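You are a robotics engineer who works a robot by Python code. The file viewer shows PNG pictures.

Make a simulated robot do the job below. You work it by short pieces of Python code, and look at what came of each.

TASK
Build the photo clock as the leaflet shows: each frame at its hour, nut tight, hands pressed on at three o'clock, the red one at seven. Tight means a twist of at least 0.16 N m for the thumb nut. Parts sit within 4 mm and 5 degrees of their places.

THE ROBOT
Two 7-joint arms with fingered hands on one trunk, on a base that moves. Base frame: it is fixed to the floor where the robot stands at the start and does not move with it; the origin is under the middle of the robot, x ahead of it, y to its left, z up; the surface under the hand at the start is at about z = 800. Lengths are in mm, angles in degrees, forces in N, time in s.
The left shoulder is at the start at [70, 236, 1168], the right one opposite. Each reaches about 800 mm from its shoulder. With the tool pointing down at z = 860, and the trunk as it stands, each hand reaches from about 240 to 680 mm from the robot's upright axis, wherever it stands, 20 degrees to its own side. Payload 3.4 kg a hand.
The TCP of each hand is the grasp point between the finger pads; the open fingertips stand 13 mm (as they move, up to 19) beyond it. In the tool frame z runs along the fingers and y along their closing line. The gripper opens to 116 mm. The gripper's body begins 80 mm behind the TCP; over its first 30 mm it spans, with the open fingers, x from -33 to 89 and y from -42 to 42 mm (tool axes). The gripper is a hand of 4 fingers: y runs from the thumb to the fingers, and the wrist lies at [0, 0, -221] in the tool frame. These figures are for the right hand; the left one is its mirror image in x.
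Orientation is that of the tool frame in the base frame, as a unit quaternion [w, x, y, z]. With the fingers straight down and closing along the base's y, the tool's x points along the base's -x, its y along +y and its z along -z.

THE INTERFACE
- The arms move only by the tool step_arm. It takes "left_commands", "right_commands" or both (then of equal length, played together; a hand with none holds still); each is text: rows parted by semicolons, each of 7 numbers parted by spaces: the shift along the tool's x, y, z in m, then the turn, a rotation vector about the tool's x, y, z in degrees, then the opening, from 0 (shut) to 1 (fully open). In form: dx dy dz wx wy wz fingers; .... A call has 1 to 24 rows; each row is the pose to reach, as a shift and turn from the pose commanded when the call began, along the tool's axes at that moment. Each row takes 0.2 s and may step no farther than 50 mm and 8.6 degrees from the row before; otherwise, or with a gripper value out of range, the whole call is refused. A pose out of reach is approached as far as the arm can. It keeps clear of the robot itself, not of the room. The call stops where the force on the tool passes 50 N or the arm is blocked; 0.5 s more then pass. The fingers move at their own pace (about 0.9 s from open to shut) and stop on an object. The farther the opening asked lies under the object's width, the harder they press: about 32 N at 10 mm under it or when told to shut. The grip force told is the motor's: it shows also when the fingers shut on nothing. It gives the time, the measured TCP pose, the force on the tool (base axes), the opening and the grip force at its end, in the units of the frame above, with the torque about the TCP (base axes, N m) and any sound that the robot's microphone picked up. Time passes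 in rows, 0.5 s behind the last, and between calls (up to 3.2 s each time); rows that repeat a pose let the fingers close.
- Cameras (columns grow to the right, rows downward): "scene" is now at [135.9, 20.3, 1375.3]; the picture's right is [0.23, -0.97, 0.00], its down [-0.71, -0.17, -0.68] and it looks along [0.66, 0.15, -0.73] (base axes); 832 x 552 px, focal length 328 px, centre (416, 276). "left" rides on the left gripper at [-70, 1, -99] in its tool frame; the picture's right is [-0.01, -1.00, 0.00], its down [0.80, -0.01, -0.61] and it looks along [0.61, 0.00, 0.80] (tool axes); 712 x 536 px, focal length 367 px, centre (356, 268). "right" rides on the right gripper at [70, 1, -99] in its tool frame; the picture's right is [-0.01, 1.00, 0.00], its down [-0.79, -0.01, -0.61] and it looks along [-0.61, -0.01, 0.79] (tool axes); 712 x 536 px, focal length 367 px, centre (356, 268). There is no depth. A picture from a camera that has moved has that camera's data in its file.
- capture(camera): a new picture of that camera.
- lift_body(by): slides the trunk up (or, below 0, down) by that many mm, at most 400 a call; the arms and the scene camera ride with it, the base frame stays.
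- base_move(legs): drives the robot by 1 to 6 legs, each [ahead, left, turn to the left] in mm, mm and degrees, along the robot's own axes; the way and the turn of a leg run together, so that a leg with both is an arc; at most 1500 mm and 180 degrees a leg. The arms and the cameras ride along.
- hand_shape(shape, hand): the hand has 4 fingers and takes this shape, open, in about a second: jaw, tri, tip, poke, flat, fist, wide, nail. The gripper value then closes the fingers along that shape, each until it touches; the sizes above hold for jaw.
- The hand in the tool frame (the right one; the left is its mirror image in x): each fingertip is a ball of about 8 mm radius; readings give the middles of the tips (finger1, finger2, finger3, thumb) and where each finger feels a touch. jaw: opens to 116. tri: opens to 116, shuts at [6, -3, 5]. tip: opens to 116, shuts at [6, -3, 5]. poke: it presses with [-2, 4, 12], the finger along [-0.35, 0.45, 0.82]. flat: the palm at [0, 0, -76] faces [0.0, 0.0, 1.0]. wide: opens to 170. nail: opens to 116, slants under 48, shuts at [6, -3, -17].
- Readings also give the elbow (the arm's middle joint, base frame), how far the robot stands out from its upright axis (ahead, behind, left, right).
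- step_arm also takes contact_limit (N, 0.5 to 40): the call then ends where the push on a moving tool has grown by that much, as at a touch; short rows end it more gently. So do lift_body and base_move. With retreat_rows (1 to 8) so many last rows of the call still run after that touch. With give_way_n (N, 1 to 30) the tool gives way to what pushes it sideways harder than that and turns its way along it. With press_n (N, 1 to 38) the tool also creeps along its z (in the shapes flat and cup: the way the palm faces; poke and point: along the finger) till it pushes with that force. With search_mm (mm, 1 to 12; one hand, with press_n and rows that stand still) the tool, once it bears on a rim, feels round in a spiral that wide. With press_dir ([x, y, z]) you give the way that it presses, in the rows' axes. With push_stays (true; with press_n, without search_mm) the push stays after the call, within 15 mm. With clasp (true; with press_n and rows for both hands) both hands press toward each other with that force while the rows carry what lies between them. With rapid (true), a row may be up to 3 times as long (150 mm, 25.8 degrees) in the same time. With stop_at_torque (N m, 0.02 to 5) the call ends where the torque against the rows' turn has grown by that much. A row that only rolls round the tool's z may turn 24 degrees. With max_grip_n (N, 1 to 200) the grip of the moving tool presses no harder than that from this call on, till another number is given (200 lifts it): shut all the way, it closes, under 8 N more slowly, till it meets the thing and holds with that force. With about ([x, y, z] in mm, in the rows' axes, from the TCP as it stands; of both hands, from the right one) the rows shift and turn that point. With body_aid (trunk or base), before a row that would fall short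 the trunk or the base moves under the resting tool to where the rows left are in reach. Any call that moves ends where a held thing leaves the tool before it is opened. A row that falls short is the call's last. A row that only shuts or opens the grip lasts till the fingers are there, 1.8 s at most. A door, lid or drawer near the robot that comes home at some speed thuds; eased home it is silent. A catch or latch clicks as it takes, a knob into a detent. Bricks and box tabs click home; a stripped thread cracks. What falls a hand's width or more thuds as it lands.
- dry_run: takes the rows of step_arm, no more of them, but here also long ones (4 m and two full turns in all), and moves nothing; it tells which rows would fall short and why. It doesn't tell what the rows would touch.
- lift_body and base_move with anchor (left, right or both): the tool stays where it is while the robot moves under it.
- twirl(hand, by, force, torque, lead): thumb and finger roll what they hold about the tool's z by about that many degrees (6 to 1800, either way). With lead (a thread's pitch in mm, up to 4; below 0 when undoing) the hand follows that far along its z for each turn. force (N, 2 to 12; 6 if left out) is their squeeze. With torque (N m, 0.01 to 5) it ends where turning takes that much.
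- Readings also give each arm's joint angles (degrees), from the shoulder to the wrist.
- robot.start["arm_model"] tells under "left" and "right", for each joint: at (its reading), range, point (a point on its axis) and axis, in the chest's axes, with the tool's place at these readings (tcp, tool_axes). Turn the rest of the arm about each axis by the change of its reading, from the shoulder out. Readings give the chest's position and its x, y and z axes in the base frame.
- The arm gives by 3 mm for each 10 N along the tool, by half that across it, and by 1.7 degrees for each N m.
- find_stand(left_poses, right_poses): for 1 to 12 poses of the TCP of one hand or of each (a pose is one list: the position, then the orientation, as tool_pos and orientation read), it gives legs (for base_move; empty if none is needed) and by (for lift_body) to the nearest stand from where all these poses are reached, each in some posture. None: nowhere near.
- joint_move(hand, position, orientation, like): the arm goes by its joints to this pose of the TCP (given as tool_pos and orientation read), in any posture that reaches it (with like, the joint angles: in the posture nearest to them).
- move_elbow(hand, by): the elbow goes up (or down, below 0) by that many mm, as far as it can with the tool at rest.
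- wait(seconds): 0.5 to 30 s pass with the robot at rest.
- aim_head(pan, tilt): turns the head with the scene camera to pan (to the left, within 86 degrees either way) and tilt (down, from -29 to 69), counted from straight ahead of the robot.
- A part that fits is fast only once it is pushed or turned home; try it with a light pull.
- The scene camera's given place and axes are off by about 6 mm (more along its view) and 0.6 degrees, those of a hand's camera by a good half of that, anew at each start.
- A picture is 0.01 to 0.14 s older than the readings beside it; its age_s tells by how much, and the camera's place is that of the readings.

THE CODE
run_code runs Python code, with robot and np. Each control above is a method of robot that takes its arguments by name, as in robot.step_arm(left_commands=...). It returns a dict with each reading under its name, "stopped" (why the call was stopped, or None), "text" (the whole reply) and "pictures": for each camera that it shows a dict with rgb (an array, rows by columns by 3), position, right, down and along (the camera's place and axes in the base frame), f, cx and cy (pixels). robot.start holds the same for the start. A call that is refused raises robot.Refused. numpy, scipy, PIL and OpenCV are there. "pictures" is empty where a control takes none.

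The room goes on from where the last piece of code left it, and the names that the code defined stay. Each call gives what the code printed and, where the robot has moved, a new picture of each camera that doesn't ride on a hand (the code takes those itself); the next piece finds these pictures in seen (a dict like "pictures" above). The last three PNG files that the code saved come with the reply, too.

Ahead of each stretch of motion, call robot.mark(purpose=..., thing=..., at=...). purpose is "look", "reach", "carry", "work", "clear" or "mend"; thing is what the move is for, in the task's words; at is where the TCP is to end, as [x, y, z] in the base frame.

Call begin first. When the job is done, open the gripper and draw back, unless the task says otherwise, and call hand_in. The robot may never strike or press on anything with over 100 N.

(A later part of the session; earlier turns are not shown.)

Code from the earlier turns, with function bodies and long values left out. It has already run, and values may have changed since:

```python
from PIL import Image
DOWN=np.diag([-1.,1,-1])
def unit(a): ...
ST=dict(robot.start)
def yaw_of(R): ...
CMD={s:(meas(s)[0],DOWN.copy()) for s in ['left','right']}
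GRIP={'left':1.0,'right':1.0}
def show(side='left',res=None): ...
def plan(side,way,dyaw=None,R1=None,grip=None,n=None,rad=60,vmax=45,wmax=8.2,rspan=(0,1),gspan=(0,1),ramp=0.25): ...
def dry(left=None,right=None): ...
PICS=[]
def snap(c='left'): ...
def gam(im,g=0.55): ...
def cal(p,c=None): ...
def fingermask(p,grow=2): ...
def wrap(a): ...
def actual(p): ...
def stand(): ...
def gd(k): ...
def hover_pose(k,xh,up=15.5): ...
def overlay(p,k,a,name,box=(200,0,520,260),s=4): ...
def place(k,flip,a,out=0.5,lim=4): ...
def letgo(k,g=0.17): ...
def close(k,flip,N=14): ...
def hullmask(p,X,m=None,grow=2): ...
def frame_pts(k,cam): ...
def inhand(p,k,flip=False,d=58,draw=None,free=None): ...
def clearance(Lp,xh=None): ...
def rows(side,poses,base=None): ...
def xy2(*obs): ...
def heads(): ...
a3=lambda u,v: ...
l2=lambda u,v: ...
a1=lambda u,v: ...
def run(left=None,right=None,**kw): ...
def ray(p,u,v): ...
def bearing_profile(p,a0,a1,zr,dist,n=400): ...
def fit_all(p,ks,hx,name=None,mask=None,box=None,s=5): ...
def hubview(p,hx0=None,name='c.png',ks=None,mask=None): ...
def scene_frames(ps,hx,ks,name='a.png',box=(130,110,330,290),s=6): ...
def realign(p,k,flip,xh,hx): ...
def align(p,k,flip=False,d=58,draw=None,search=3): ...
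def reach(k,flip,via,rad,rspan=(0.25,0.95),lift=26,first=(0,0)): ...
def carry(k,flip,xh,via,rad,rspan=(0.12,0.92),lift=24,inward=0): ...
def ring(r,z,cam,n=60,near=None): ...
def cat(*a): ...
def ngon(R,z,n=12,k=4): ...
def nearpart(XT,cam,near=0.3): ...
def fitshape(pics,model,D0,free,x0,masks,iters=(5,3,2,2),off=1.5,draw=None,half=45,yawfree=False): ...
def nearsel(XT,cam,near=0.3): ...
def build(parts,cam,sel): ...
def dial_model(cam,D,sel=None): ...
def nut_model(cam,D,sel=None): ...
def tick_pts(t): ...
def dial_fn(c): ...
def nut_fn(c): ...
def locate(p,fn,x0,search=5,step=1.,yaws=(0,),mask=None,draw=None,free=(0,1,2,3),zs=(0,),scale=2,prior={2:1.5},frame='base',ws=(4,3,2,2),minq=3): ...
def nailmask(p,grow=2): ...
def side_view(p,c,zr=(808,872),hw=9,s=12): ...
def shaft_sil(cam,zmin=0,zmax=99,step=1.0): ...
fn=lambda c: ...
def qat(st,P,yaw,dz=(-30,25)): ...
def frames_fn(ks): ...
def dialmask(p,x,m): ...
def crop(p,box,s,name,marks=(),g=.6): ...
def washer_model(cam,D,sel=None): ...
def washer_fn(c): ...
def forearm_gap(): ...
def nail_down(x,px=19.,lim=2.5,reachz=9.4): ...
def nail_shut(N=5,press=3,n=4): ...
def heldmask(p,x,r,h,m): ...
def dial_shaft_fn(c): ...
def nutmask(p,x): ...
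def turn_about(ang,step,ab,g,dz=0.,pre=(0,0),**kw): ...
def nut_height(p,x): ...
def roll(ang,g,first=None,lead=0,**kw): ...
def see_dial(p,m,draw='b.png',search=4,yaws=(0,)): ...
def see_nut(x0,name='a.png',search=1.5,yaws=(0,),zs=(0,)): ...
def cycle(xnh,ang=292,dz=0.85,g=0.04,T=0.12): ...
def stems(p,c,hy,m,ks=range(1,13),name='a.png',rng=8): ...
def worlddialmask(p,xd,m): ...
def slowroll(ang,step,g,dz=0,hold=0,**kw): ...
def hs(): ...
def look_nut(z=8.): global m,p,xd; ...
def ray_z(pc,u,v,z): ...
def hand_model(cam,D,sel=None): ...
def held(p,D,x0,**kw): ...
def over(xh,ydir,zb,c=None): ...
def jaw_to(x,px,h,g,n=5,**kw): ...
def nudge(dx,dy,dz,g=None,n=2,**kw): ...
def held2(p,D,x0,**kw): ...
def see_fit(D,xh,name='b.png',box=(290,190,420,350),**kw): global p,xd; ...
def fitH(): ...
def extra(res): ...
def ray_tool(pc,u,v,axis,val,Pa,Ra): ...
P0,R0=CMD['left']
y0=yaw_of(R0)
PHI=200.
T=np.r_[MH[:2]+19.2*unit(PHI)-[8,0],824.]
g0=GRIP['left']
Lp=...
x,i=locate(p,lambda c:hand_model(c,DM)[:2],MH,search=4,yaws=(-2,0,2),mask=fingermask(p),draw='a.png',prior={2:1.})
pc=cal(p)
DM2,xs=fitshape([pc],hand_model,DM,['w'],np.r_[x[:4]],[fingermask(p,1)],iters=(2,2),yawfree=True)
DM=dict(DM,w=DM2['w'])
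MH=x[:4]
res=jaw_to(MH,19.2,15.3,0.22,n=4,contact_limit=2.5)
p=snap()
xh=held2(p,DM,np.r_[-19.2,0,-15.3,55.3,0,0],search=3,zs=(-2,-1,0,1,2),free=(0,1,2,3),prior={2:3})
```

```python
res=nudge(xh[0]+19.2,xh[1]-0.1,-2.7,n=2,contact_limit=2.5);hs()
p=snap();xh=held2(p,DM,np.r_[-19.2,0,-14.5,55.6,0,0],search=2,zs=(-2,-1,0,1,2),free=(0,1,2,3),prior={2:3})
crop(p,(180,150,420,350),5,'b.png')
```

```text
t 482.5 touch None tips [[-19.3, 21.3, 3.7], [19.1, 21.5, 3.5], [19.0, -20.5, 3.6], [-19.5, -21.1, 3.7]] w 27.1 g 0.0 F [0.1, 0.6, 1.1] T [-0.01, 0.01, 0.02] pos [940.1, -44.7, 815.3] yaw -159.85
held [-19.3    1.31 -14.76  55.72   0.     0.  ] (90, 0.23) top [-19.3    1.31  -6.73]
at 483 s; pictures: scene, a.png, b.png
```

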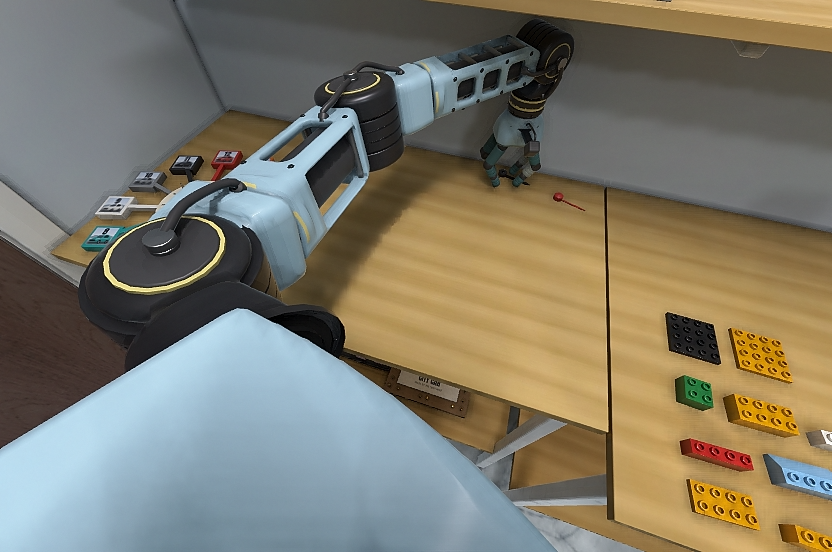

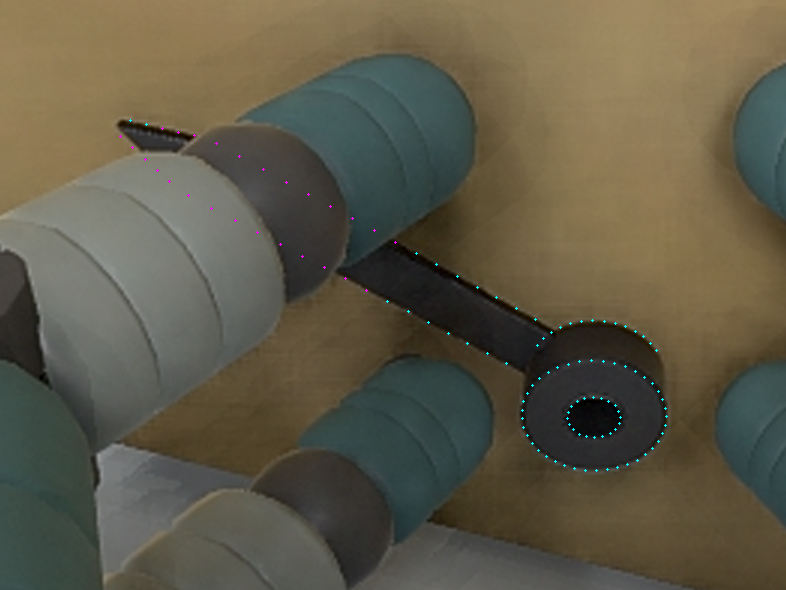

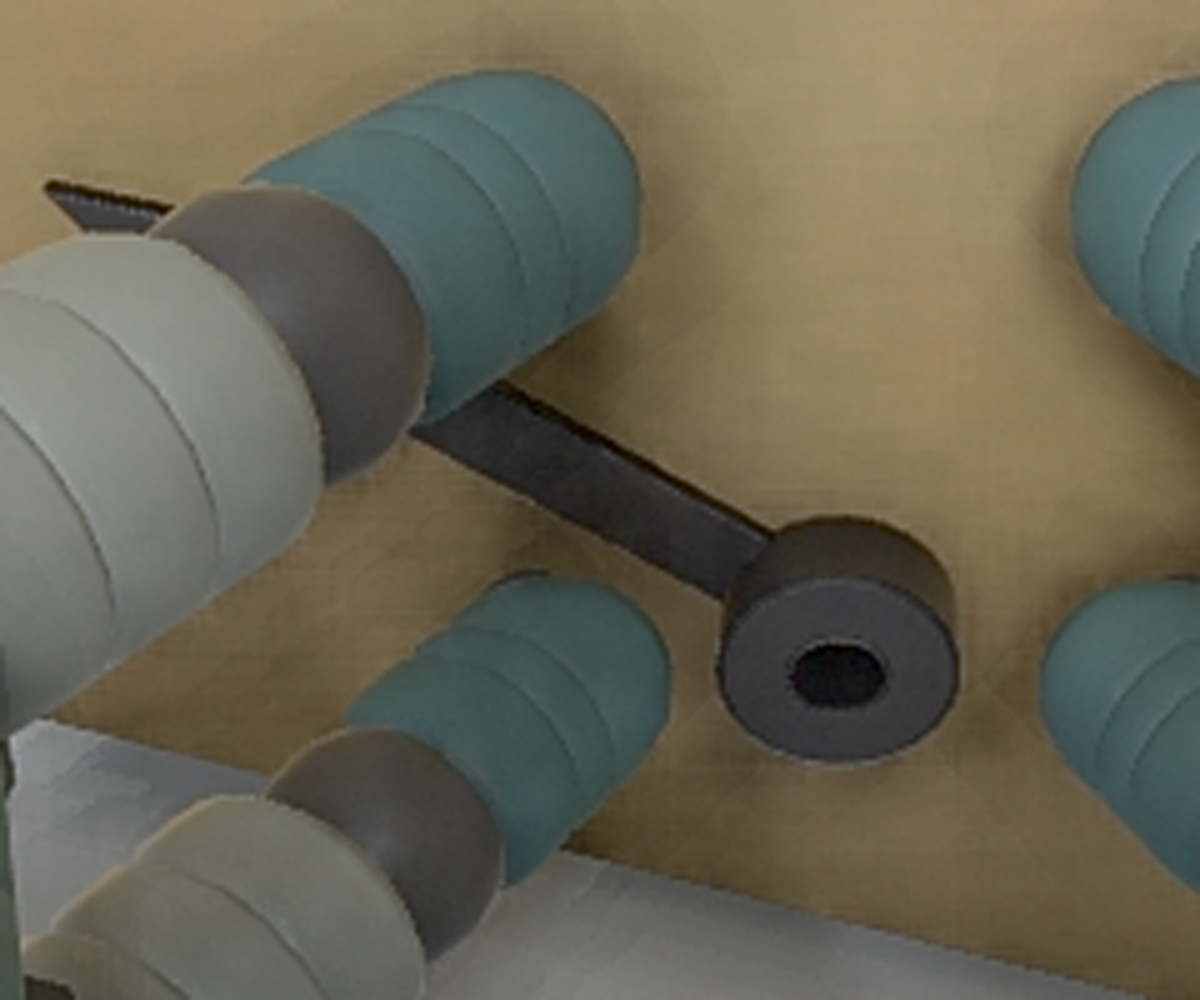

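```python
P0,R0=CMD['left'];d=R0@DOWN@np.array([0,.7,0]);d[2]=-.5
res=run([(P0+d,R0,0.14)]*2,max_grip_n=1.8);hs();print(extra(res))
res=run([(P0+d,R0,0.0)],max_grip_n=1.8);hs();print(extra(res))
p=snap();xh=held2(p,DM,np.r_[-19.2,0,-14.5,55.6,0,0],search=2,zs=(-1,0,1),free=(0,1,2,3),prior={2:1})
crop(p,(180,150,420,350),5,'b.png')
```

```text
t 484.0 touch None tips [[-19.7, 15.1, 5.3], [19.5, 16.7, 4.6], [18.5, -16.4, 5.3], [-18.9, -16.4, 4.1]] w 15.6 g 0.1 F [-0.6, -0.3, -0.1] T [0.02, 0.01, 0.0] pos [940.0, -45.2, 815.0] yaw -159.85
{}
t 485.4 touch [None, [18.9, 10.5, 8.0], [18.4, -8.7, 6.7], None] tips [[-17.9, 6.9, 3.4], [18.8, 14.8, 4.8], [19.1, -14.6, 5.1], [-19.2, -7.7, 5.2]] w 3.0 g 1.4 F [-0.1, 0.0, 1.4] T [0.0, -0.06, 0.0] pos [940.0, -45.1, 815.2] yaw -159.85
{'left_mean force': [0.11, 0.14, 0.65], 'right_mean force': [-0.18, 0.11, 0.06]}
held [-20.51   0.8  -15.68  56.7    0.     0.  ] (66, 0.21) top [-20.51   0.8   -7.65]
at 485 s; pictures: scene, a.png, b.png
```

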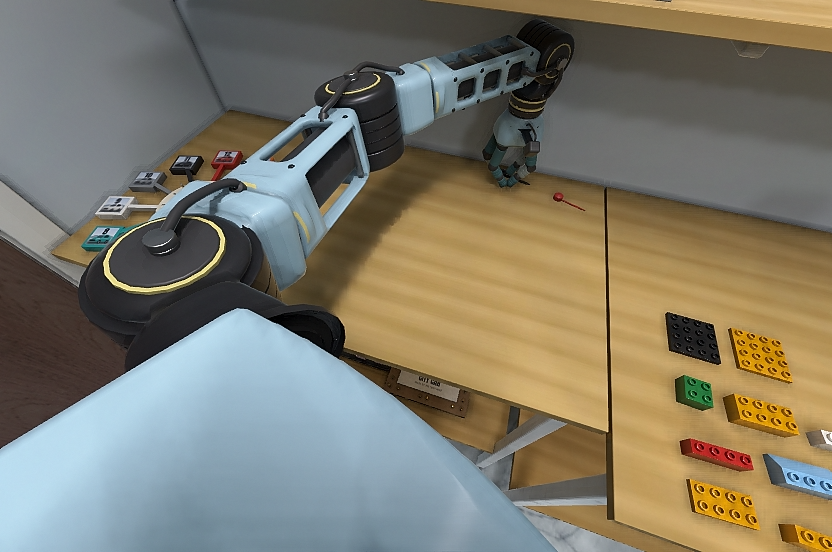

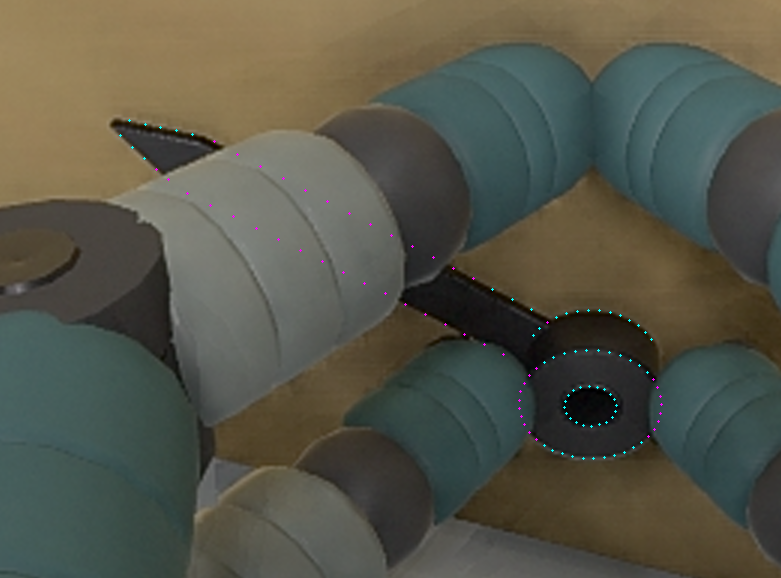

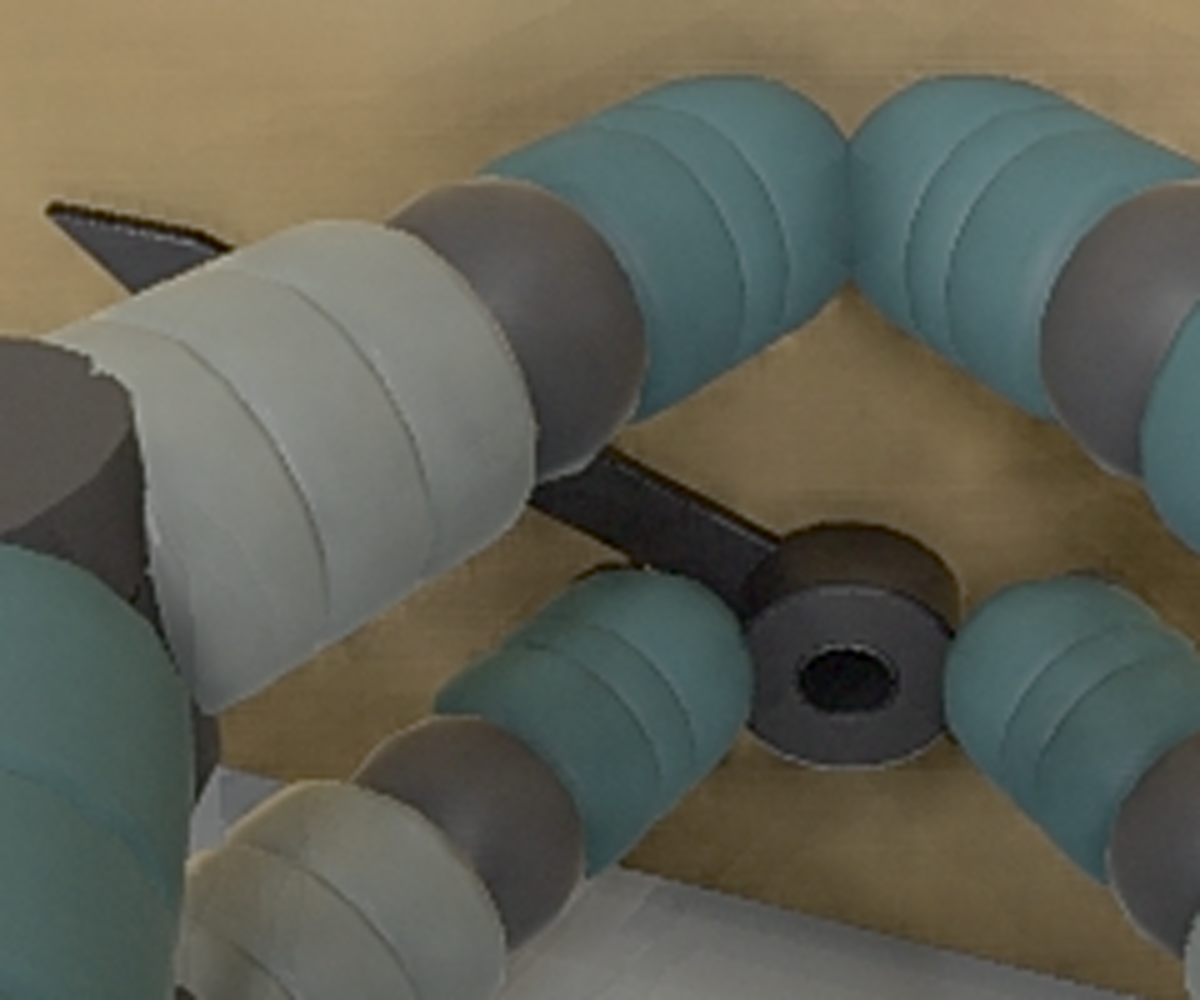

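```python
res=nudge(0,0,-1.3,n=1);hs()
p=snap();xh=held2(p,DM,np.r_[-19.5,.8,-14.6,56.6,0,0],search=1.5,zs=(0,),free=(0,1,2,3),prior={2:.5})
robot.mark(purpose='carry',thing='long black minute hand',at=[678.,466.,863.])
P0,R0=CMD['left']
res=run([(P0+v,R0,0.0) for v in ([0,0,3],[-3,1,8],[-12,5,11],[-20,9,12])]);hs()
p=snap();xh=held2(p,DM,xh,search=1.5,zs=(-1,0,1),prior={2:.7,4:5,5:5})
crop(p,(180,150,420,350),5,'b.png')
```

```text
t 485.9 touch [None, [18.7, 11.9, 9.1], [18.3, -8.8, 6.5], None] tips [[-17.9, 6.9, 3.4], [18.8, 14.8, 4.8], [19.0, -15.1, 4.5], [-18.7, -6.1, 4.3]] w 3.0 g 1.9 F [0.4, 0.2, 1.4] T [-0.03, -0.07, -0.01] pos [939.3, -45.7, 814.0] yaw -159.85
held [-20.41   0.47 -15.23  56.82   0.     0.  ] (68, 0.17) top [-20.41   0.47  -7.2 ]
t 487.4 touch [None, [19.0, 9.6, 7.3], [17.0, -8.3, 6.7], None] tips [[-17.9, 6.9, 3.4], [18.8, 14.8, 4.8], [18.9, -13.6, 5.3], [-18.7, -6.1, 4.3]] w 2.8 g 2.2 F [-0.7, -0.4, -0.3] T [-0.01, 0.03, 0.0] pos [919.3, -35.4, 825.2] yaw -159.85
held [-20.36   0.58 -16.3   57.36  -1.18  -3.24] (66, 0.24) top [-20.83   0.69  -8.29]
at 487 s; pictures: scene, a.png, b.png
```

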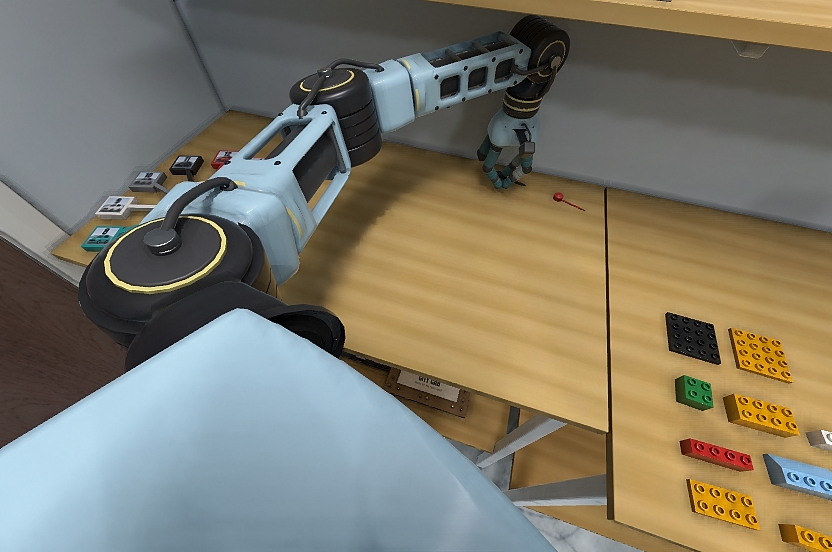

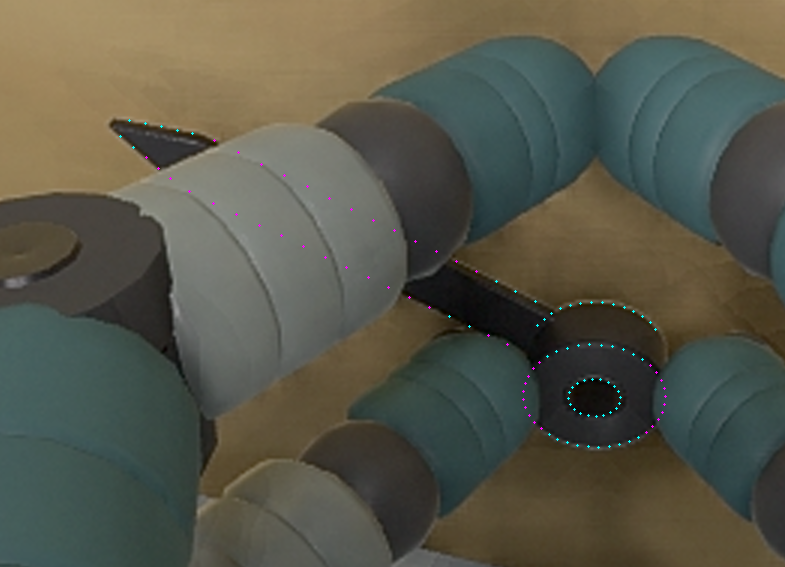

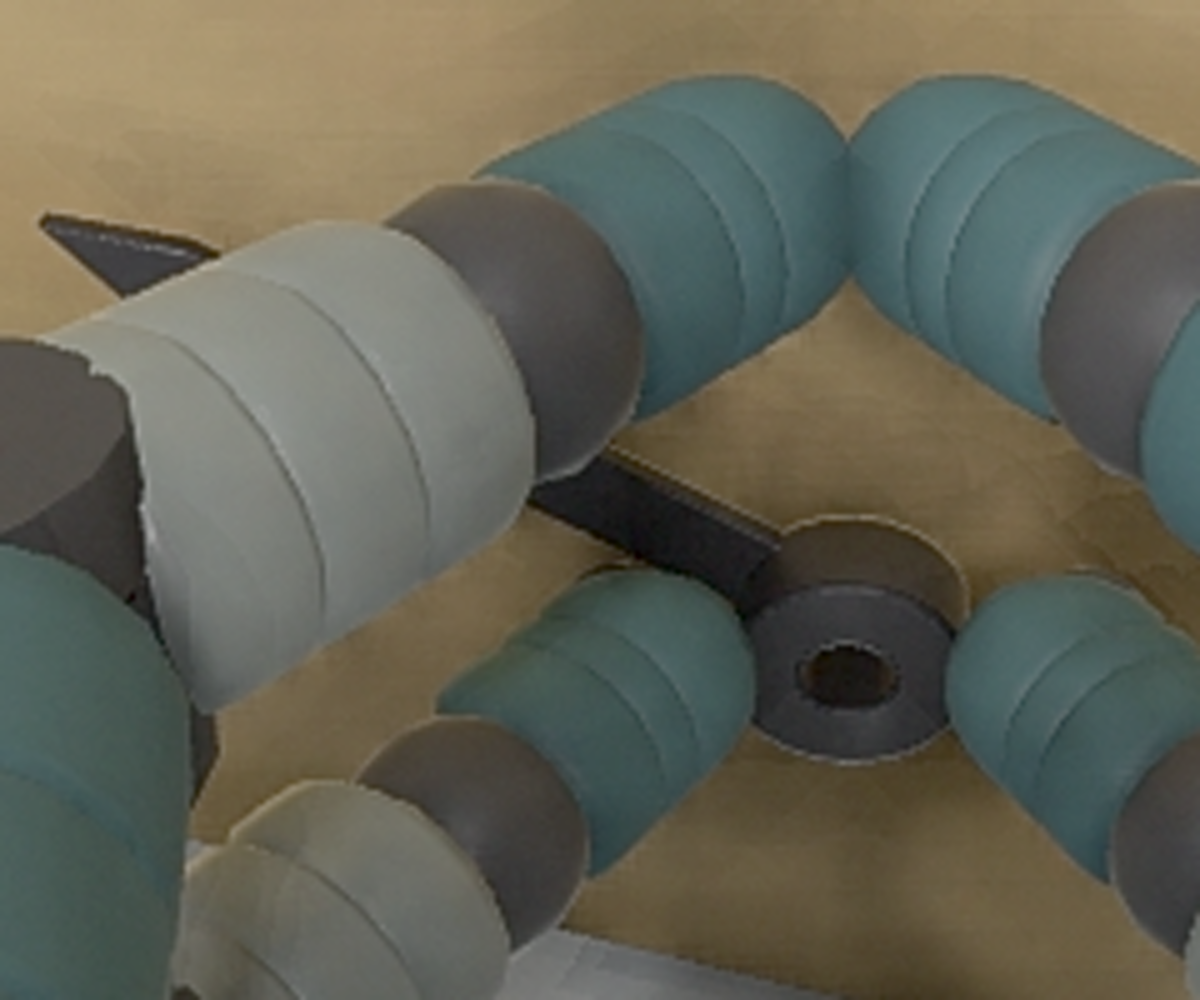

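```python
DC=DM;ZH=-15.1
xh=held2(p,DM,np.r_[-19.3,.6,ZH,xh[3:]],search=1.5,zs=(0,),prior={2:.15,4:5,5:5})
P0,R0=CMD['left'];T,y1=over(xh,17.7,872.);dy=y1-(yaw_of(R0)%360);print(T,y1,dy)
La=plan('left',[[850,80,832],[768,255,842]],dyaw=-165,vmax=30,ramp=0.3,rspan=(0,1))
print(len(La),clearance(La));print(dry(left=La))
res=run(La);hs();print(extra(res))
p=snap();xh=held2(p,DM,np.r_[xh[:2],ZH,xh[3:]],search=1.5,zs=(0,),prior={2:.15,4:5,5:5})
crop(p,(180,150,420,350),5,'b.png')
```

```text
held [-19.5    0.38 -15.14  58.43   0.13  -3.64] (64, 0.32) top [-19.92   0.66  -7.13]
[677.22 465.19 887.14] -40.73025166671772 -240.7302516667177
22 ('shaft 182 shelf 11 ymax 339', np.float64(11.333493973806448))
every row is in reach
left fingertips at the last pose, as now bent (base frame): [[781.0, 272.0, 836.0], [745.0, 257.0, 835.0], [762.0, 233.0, 835.0], [788.0, 261.0, 835.0]]
t 492.3 touch [None, [18.5, 10.2, 8.9], [18.4, -8.0, 7.0], None] tips [[-17.9, 6.9, 3.4], [18.8, 14.8, 4.8], [18.9, -13.6, 5.3], [-18.7, -6.1, 4.3]] w 2.7 g 1.9 F [-0.7, 0.4, -0.7] T [0.01, 0.01, -0.01] pos [770.3, 254.8, 840.4] yaw 35.28
{}
held [-18.95   0.23 -15.12  58.91  -0.02  -5.25] (65, 0.21) top [-19.58   0.61  -7.12]
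at 492 s; pictures: scene, a.png, b.png
```

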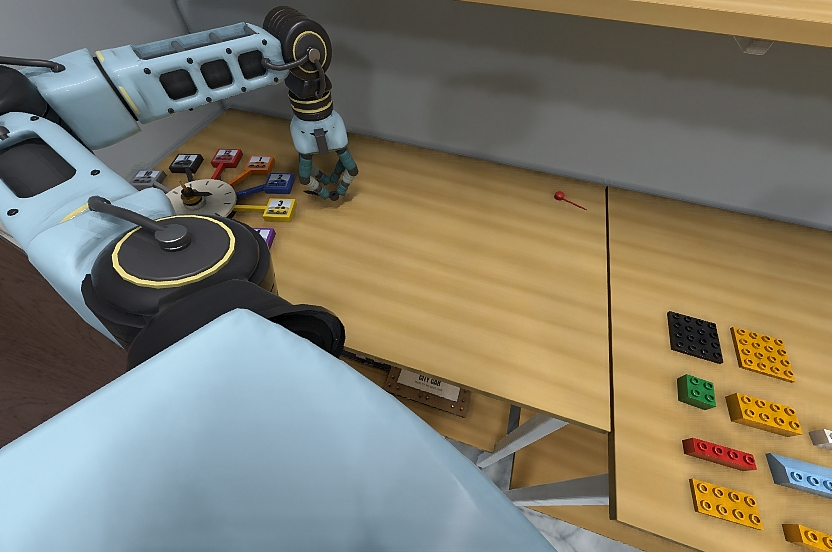

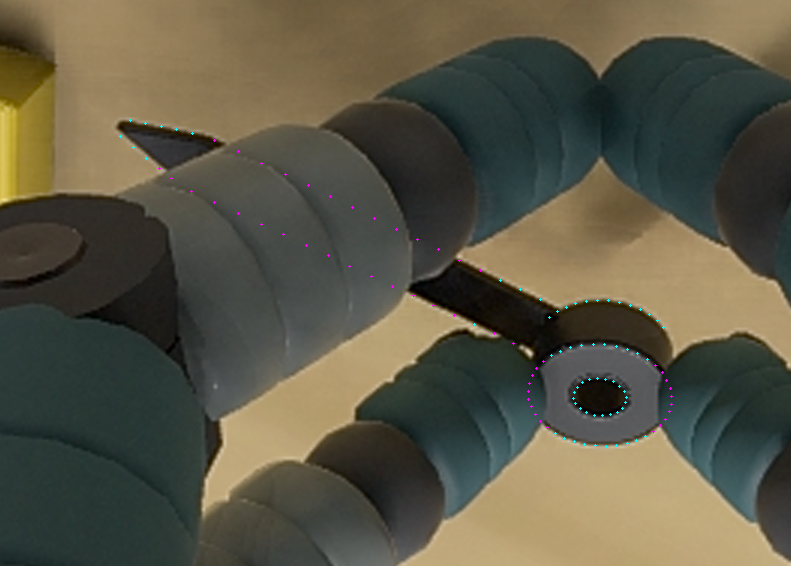

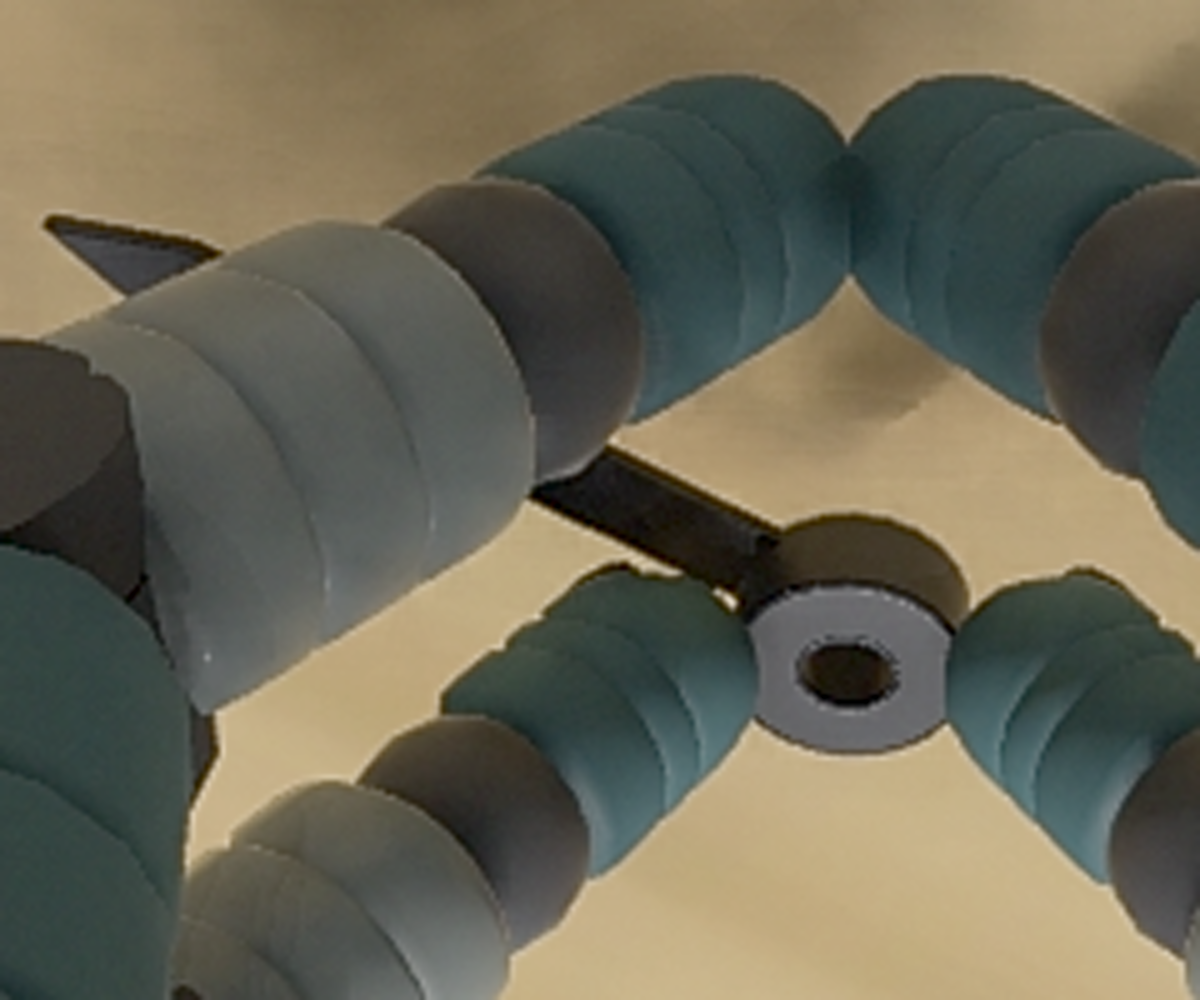

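```python
P0,R0=CMD['left'];T,y1=over(xh,17.7,873.,c=np.array([663.2,477.8]))
Lp=plan('left',[[750,290,843],[733,330,851],[708,392,894],T+[0,0,3],T],dyaw=wrap(y1-yaw_of(R0)),rad=30,vmax=32,rspan=(0.0,0.9),ramp=0.3)
print(len(Lp),T,y1,clearance(Lp));print(dry(left=Lp))
res=run(Lp);hs();print(ST['left_joint angles'])
def fitH(box=(290,190,420,350)): 
    x0=np.r_[xh[:2],ZH,xh[3:]];return see_fit(DC,x0,zs=(0,),prior={2:.2,4:6,5:6},box=box)
xh,e=fitH();print(actual(p)[0],CMD['left'][0])
```

```text
12 [677.3  465.14 888.12] -41.21255693258615 ('shaft 8 shelf 12 ymax 533', np.float64(8.322903469239122))
every row is in reach
left fingertips at the last pose, as now bent (base frame): [[697.0, 458.0, 883.0], [674.0, 489.0, 882.0], [655.0, 467.0, 882.0], [689.0, 448.0, 882.0]]
t 495.9 touch [None, [19.3, 8.6, 8.0], [18.5, -7.8, 7.8], None] tips [[-17.9, 6.9, 3.4], [18.8, 14.8, 4.8], [18.9, -13.6, 5.3], [-18.7, -6.1, 4.3]] w 2.7 g 2.3 F [-0.3, -0.7, -0.6] T [0.02, -0.02, 0.0] pos [678.3, 465.5, 886.5] yaw -41.33
[84.4, 133.6, -77.3, 98.2, -85.4, 98.5, -136.0]
held [-19.23   0.6  -15.1   56.59  -0.31   0.56] (67, 0.48) top [-19.19   0.52  -7.08]
dial [662.23 476.98 814.05 -11.94] (118, 0.27)
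boss foot - dial centre, upright tool axes [0.  1.4] foot z 870.5 blade 15.4  vs dial ticks -2.6
[677.84 464.45 887.14] [677.3  465.14 888.12]
at 496 s; pictures: scene, a.png, b.png
```

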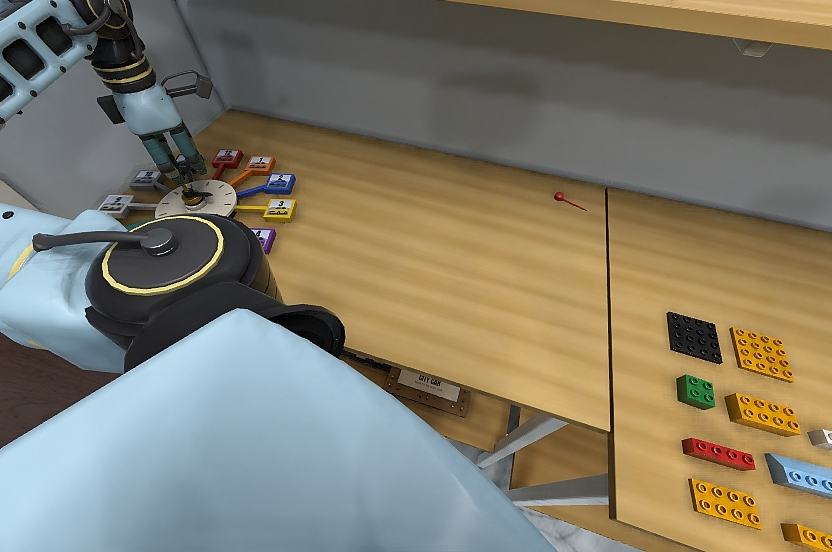

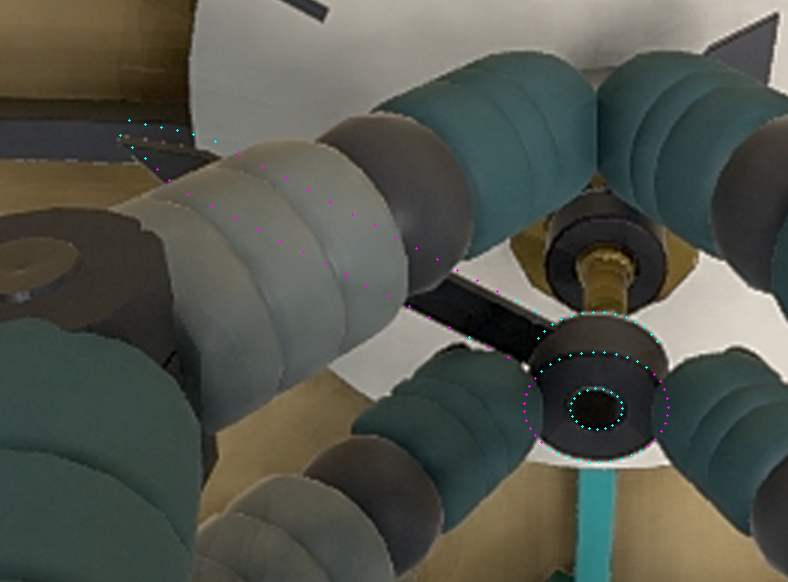

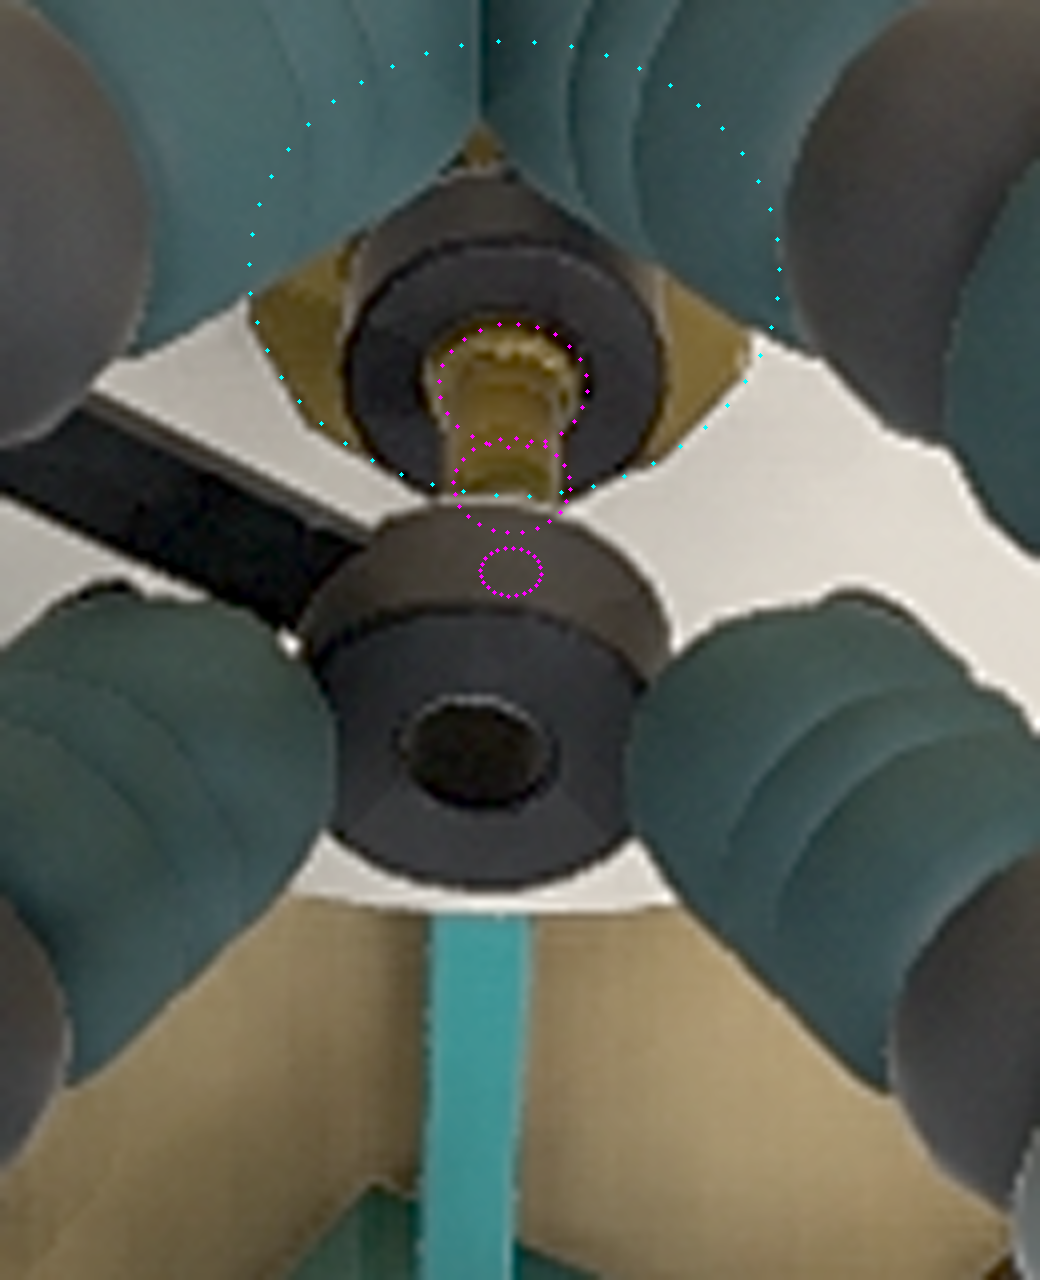

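```python
robot.mark(purpose='carry',thing='long black minute hand (onto the shaft, at 12)',at=[678.,465.,863.])
P0,R0=CMD['left'];d=R0@DOWN@np.array([-.3,-.6,0]);d[2]=0
res=run([(P0+d-[0,0,z],R0,0.) for z in (1.5,4,7,9.5,11)],contact_limit=2.2);hs();print(extra(res))
xh=np.r_[-18.95,.23,ZH,58.9,0,-5.25]
def fitH(box=(290,190,420,350),**kw): 
    x0=np.r_[xh[:2],ZH,xh[3:]];return see_fit(DC,x0,**dict(dict(zs=(0,),prior={2:.2,4:4,5:4},box=box,yaws=(0,),ws=(2,2,1.5)),**kw))
xh,e=fitH();print(actual(p)[0],CMD['left'][0])
```

```text
t 497.6 touch [None, [18.9, 8.5, 8.1], [17.6, -8.8, 6.9], None] tips [[-17.9, 6.9, 3.4], [18.8, 14.8, 4.8], [18.9, -13.6, 5.3], [-18.7, -6.1, 4.3]] w 2.7 g 2.0 F [-0.4, 0.7, 0.2] T [0.0, 0.01, 0.01] pos [678.6, 465.1, 875.7] yaw -41.11
{}
held [-18.99   0.17 -15.09  59.79   1.42  -1.19] (64, 0.35) top [-19.04   0.42  -7.07]
dial [662.2  478.55 815.07 -11.95] (125, 0.32)
boss foot - dial centre, upright tool axes [0.57 1.1 ] foot z 859.5 blade 18.7  vs dial ticks 0.6
[678.13 465.93 877.14] [676.68 464.89 877.12]
at 498 s; pictures: scene, a.png, b.png
```

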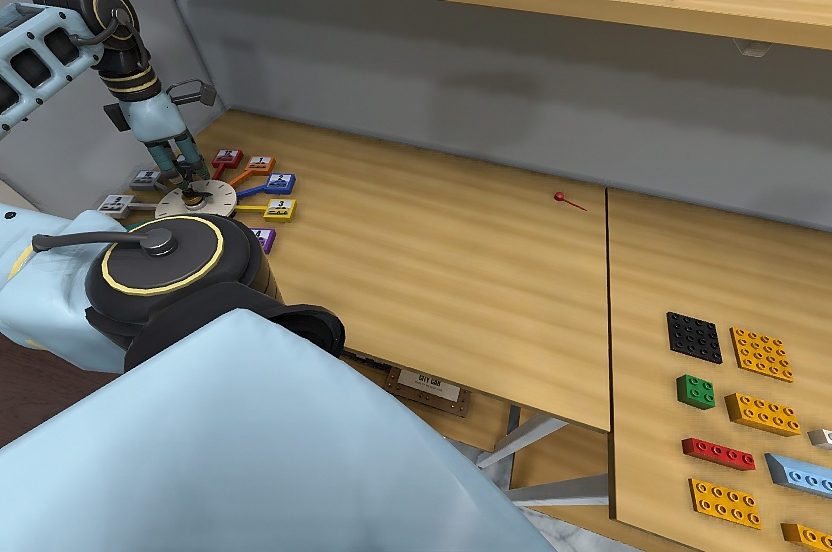

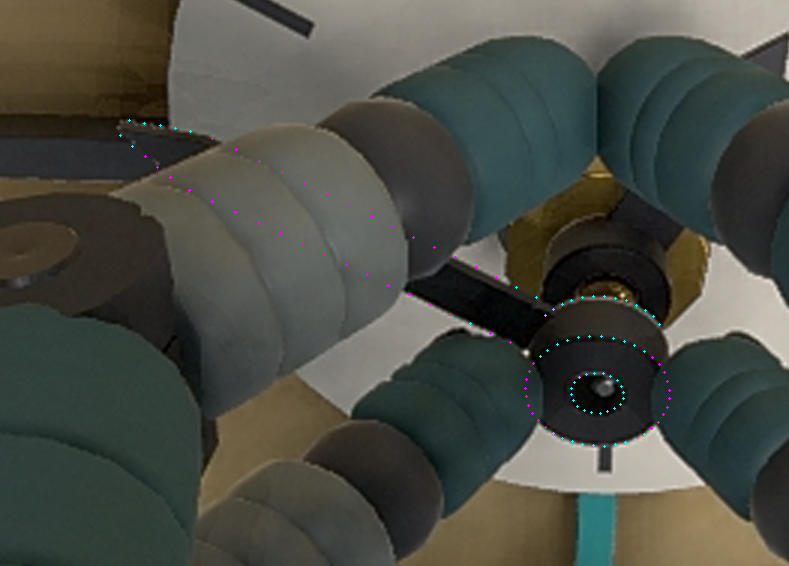

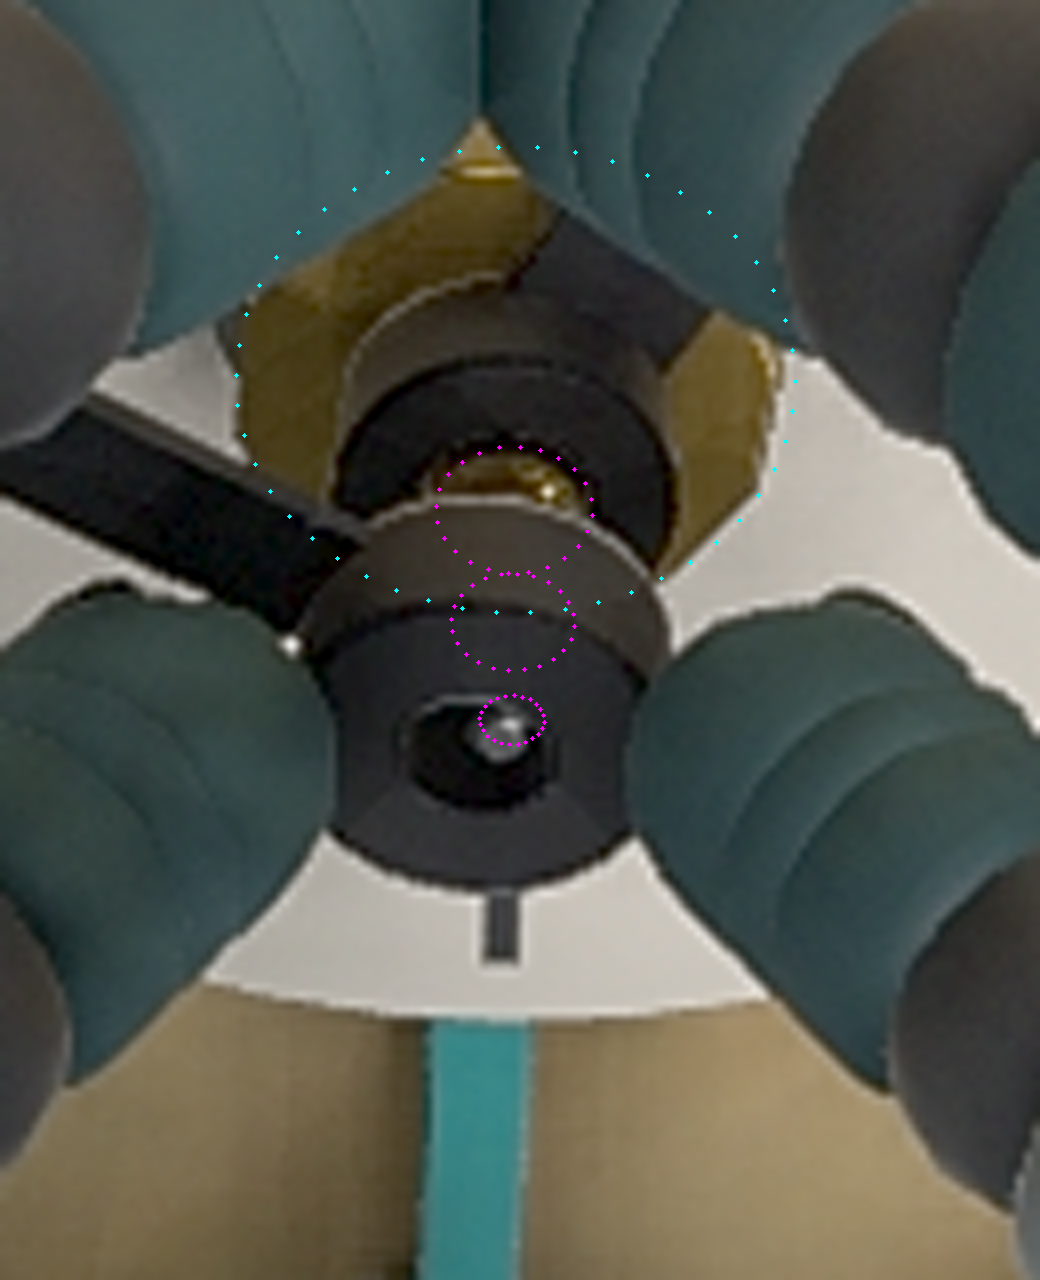

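```python
P0,R0=CMD['left'];d=R0@DOWN@np.array([-1.1,-.9,0]);d[2]=0
res=run([(P0+d-[0,0,z],R0,0.) for z in (.6,1.8,3,4.2,5.4,6.6,7.6)],contact_limit=2.2)
if res['stopped']: CMD['left']=(np.r_[(P0+d)[:2],CMD['left'][0][2]],R0)
hs();print(extra(res))
xh,e=fitH(search=2,ws=(3,2,2));print(actual(p)[0],CMD['left'][0])
```

```text
t 499.5 touch [None, [19.0, 10.1, 9.1], [17.6, -7.7, 7.0], None] tips [[-17.9, 6.9, 3.4], [18.8, 14.8, 4.8], [18.9, -13.6, 5.3], [-18.7, -6.1, 4.3]] w 2.5 g 1.8 F [1.3, 0.3, -0.3] T [-0.01, -0.05, 0.0] pos [677.1, 465.0, 869.1] yaw -41.22
{}
held [-18.05   0.21 -15.11  60.92   0.48  -4.16] (62, 0.32) top [-18.52   0.56  -7.11]
dial [662.14 477.49 813.08 -11.86] (128, 0.33)
boss foot - dial centre, upright tool axes [ 0.41 -0.19] foot z 852.3 blade 19.9  vs dial ticks 1.7
[676.28 464.69 868.  ] [675.26 464.93 869.52]
at 500 s; pictures: scene, a.png, b.png
```

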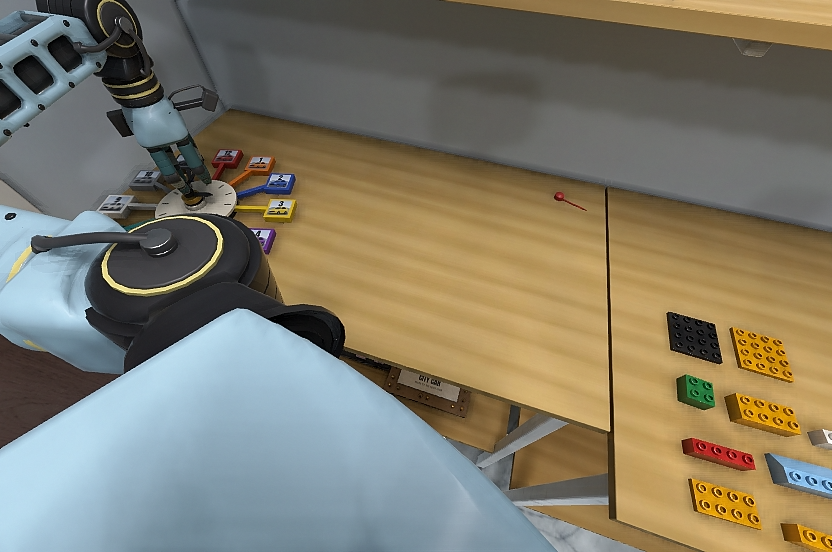

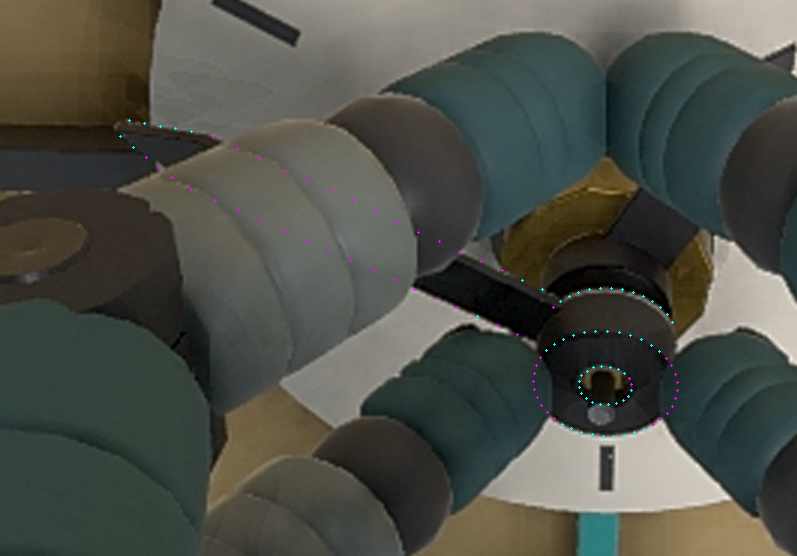

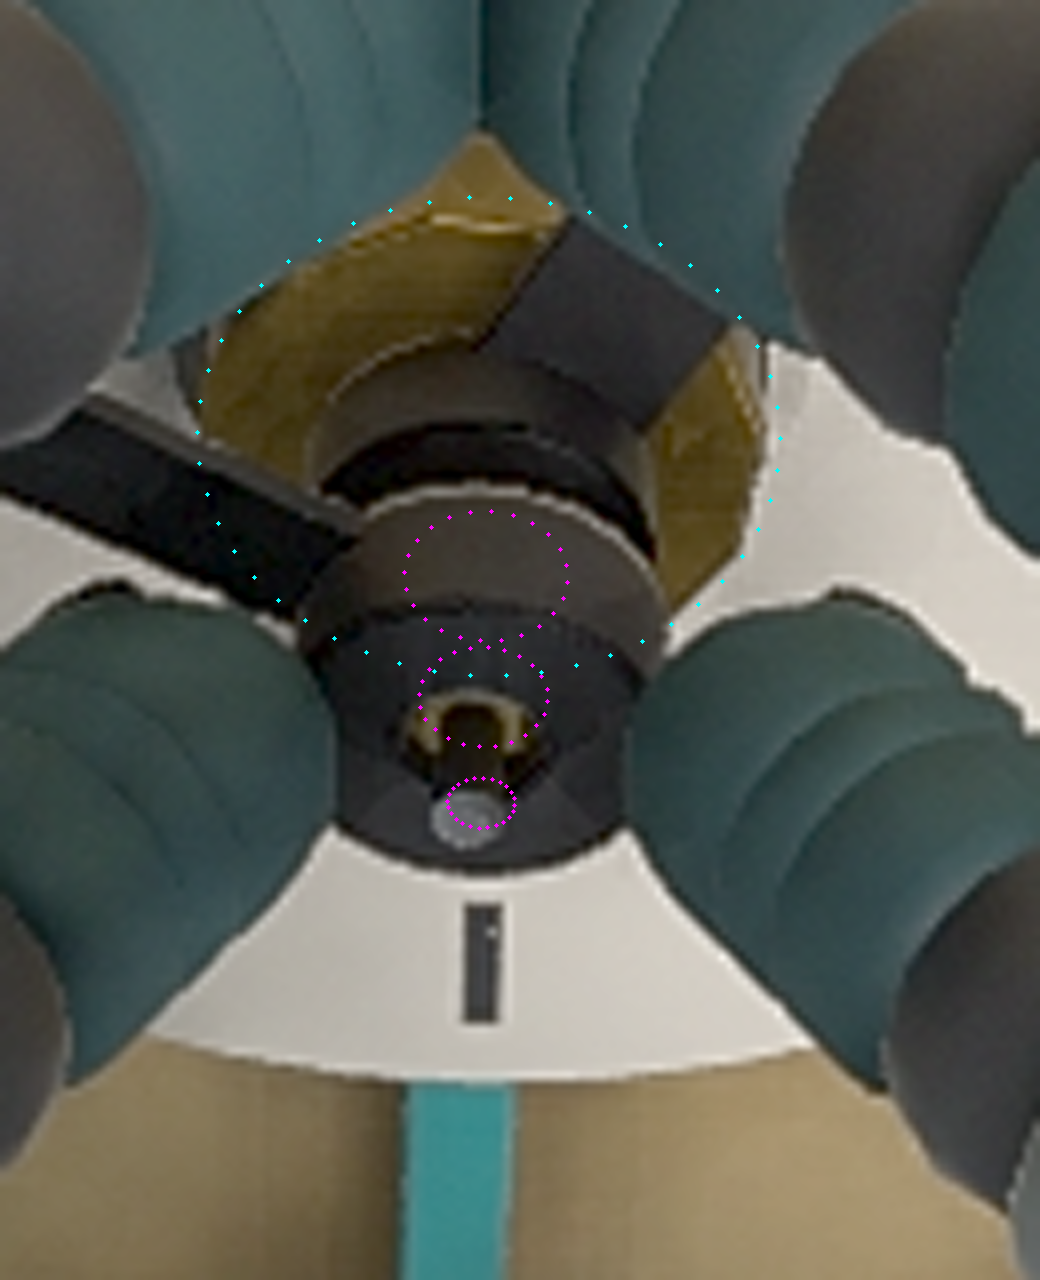

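```python
crop(p,(170,165,330,275),9,'c.png',g=.45)
hy=yaw_of(actual(p)[1])
for tl in (0,-2,-4,-6):
    x,i=held(p,DM,np.r_[xh[:2],ZH,xh[3]+(tl-xh[5])*.5,0,tl],mask=fingermask(p,1),search=1,zs=(0,),yaws=(-1,0,1),free=(0,1,3),draw=None,ws=(2,2,1.5));print(tl,x,i,'blade %.1f'%(hy+x[3]))
q=[k for k in PICS if k['cam']=='left' and abs(k['tool'][0][2]-814.0)<.05][-1];print(q['id'])
x,i=held(q,DM,[-19.6,.5,-14.4,56.8,0,0],mask=fingermask(q,1),search=1,zs=(0,),free=(0,1,3,4,5),prior={4:6,5:6},draw=None);print('flat on the table',x,i)
crop(q,(170,165,330,275),9,'b.png',g=.45)
```

```text
0 [-18.37   0.89 -15.1   62.47   0.     0.  ] (54, 0.39) blade 21.4
-2 [-18.2    0.44 -15.1   60.33   0.    -2.  ] (58, 0.45) blade 19.3
-4 [-18.01   0.3  -15.1   60.54   0.    -4.  ] (60, 0.24) blade 19.5
-6 [-17.92   0.11 -15.1   60.68   0.    -6.  ] (60, 0.39) blade 19.6
223
flat on the table [-19.8    0.27 -14.4   57.82   1.38  -0.45] (68, 0.26)
at 500 s; pictures: c.png, b.png
```

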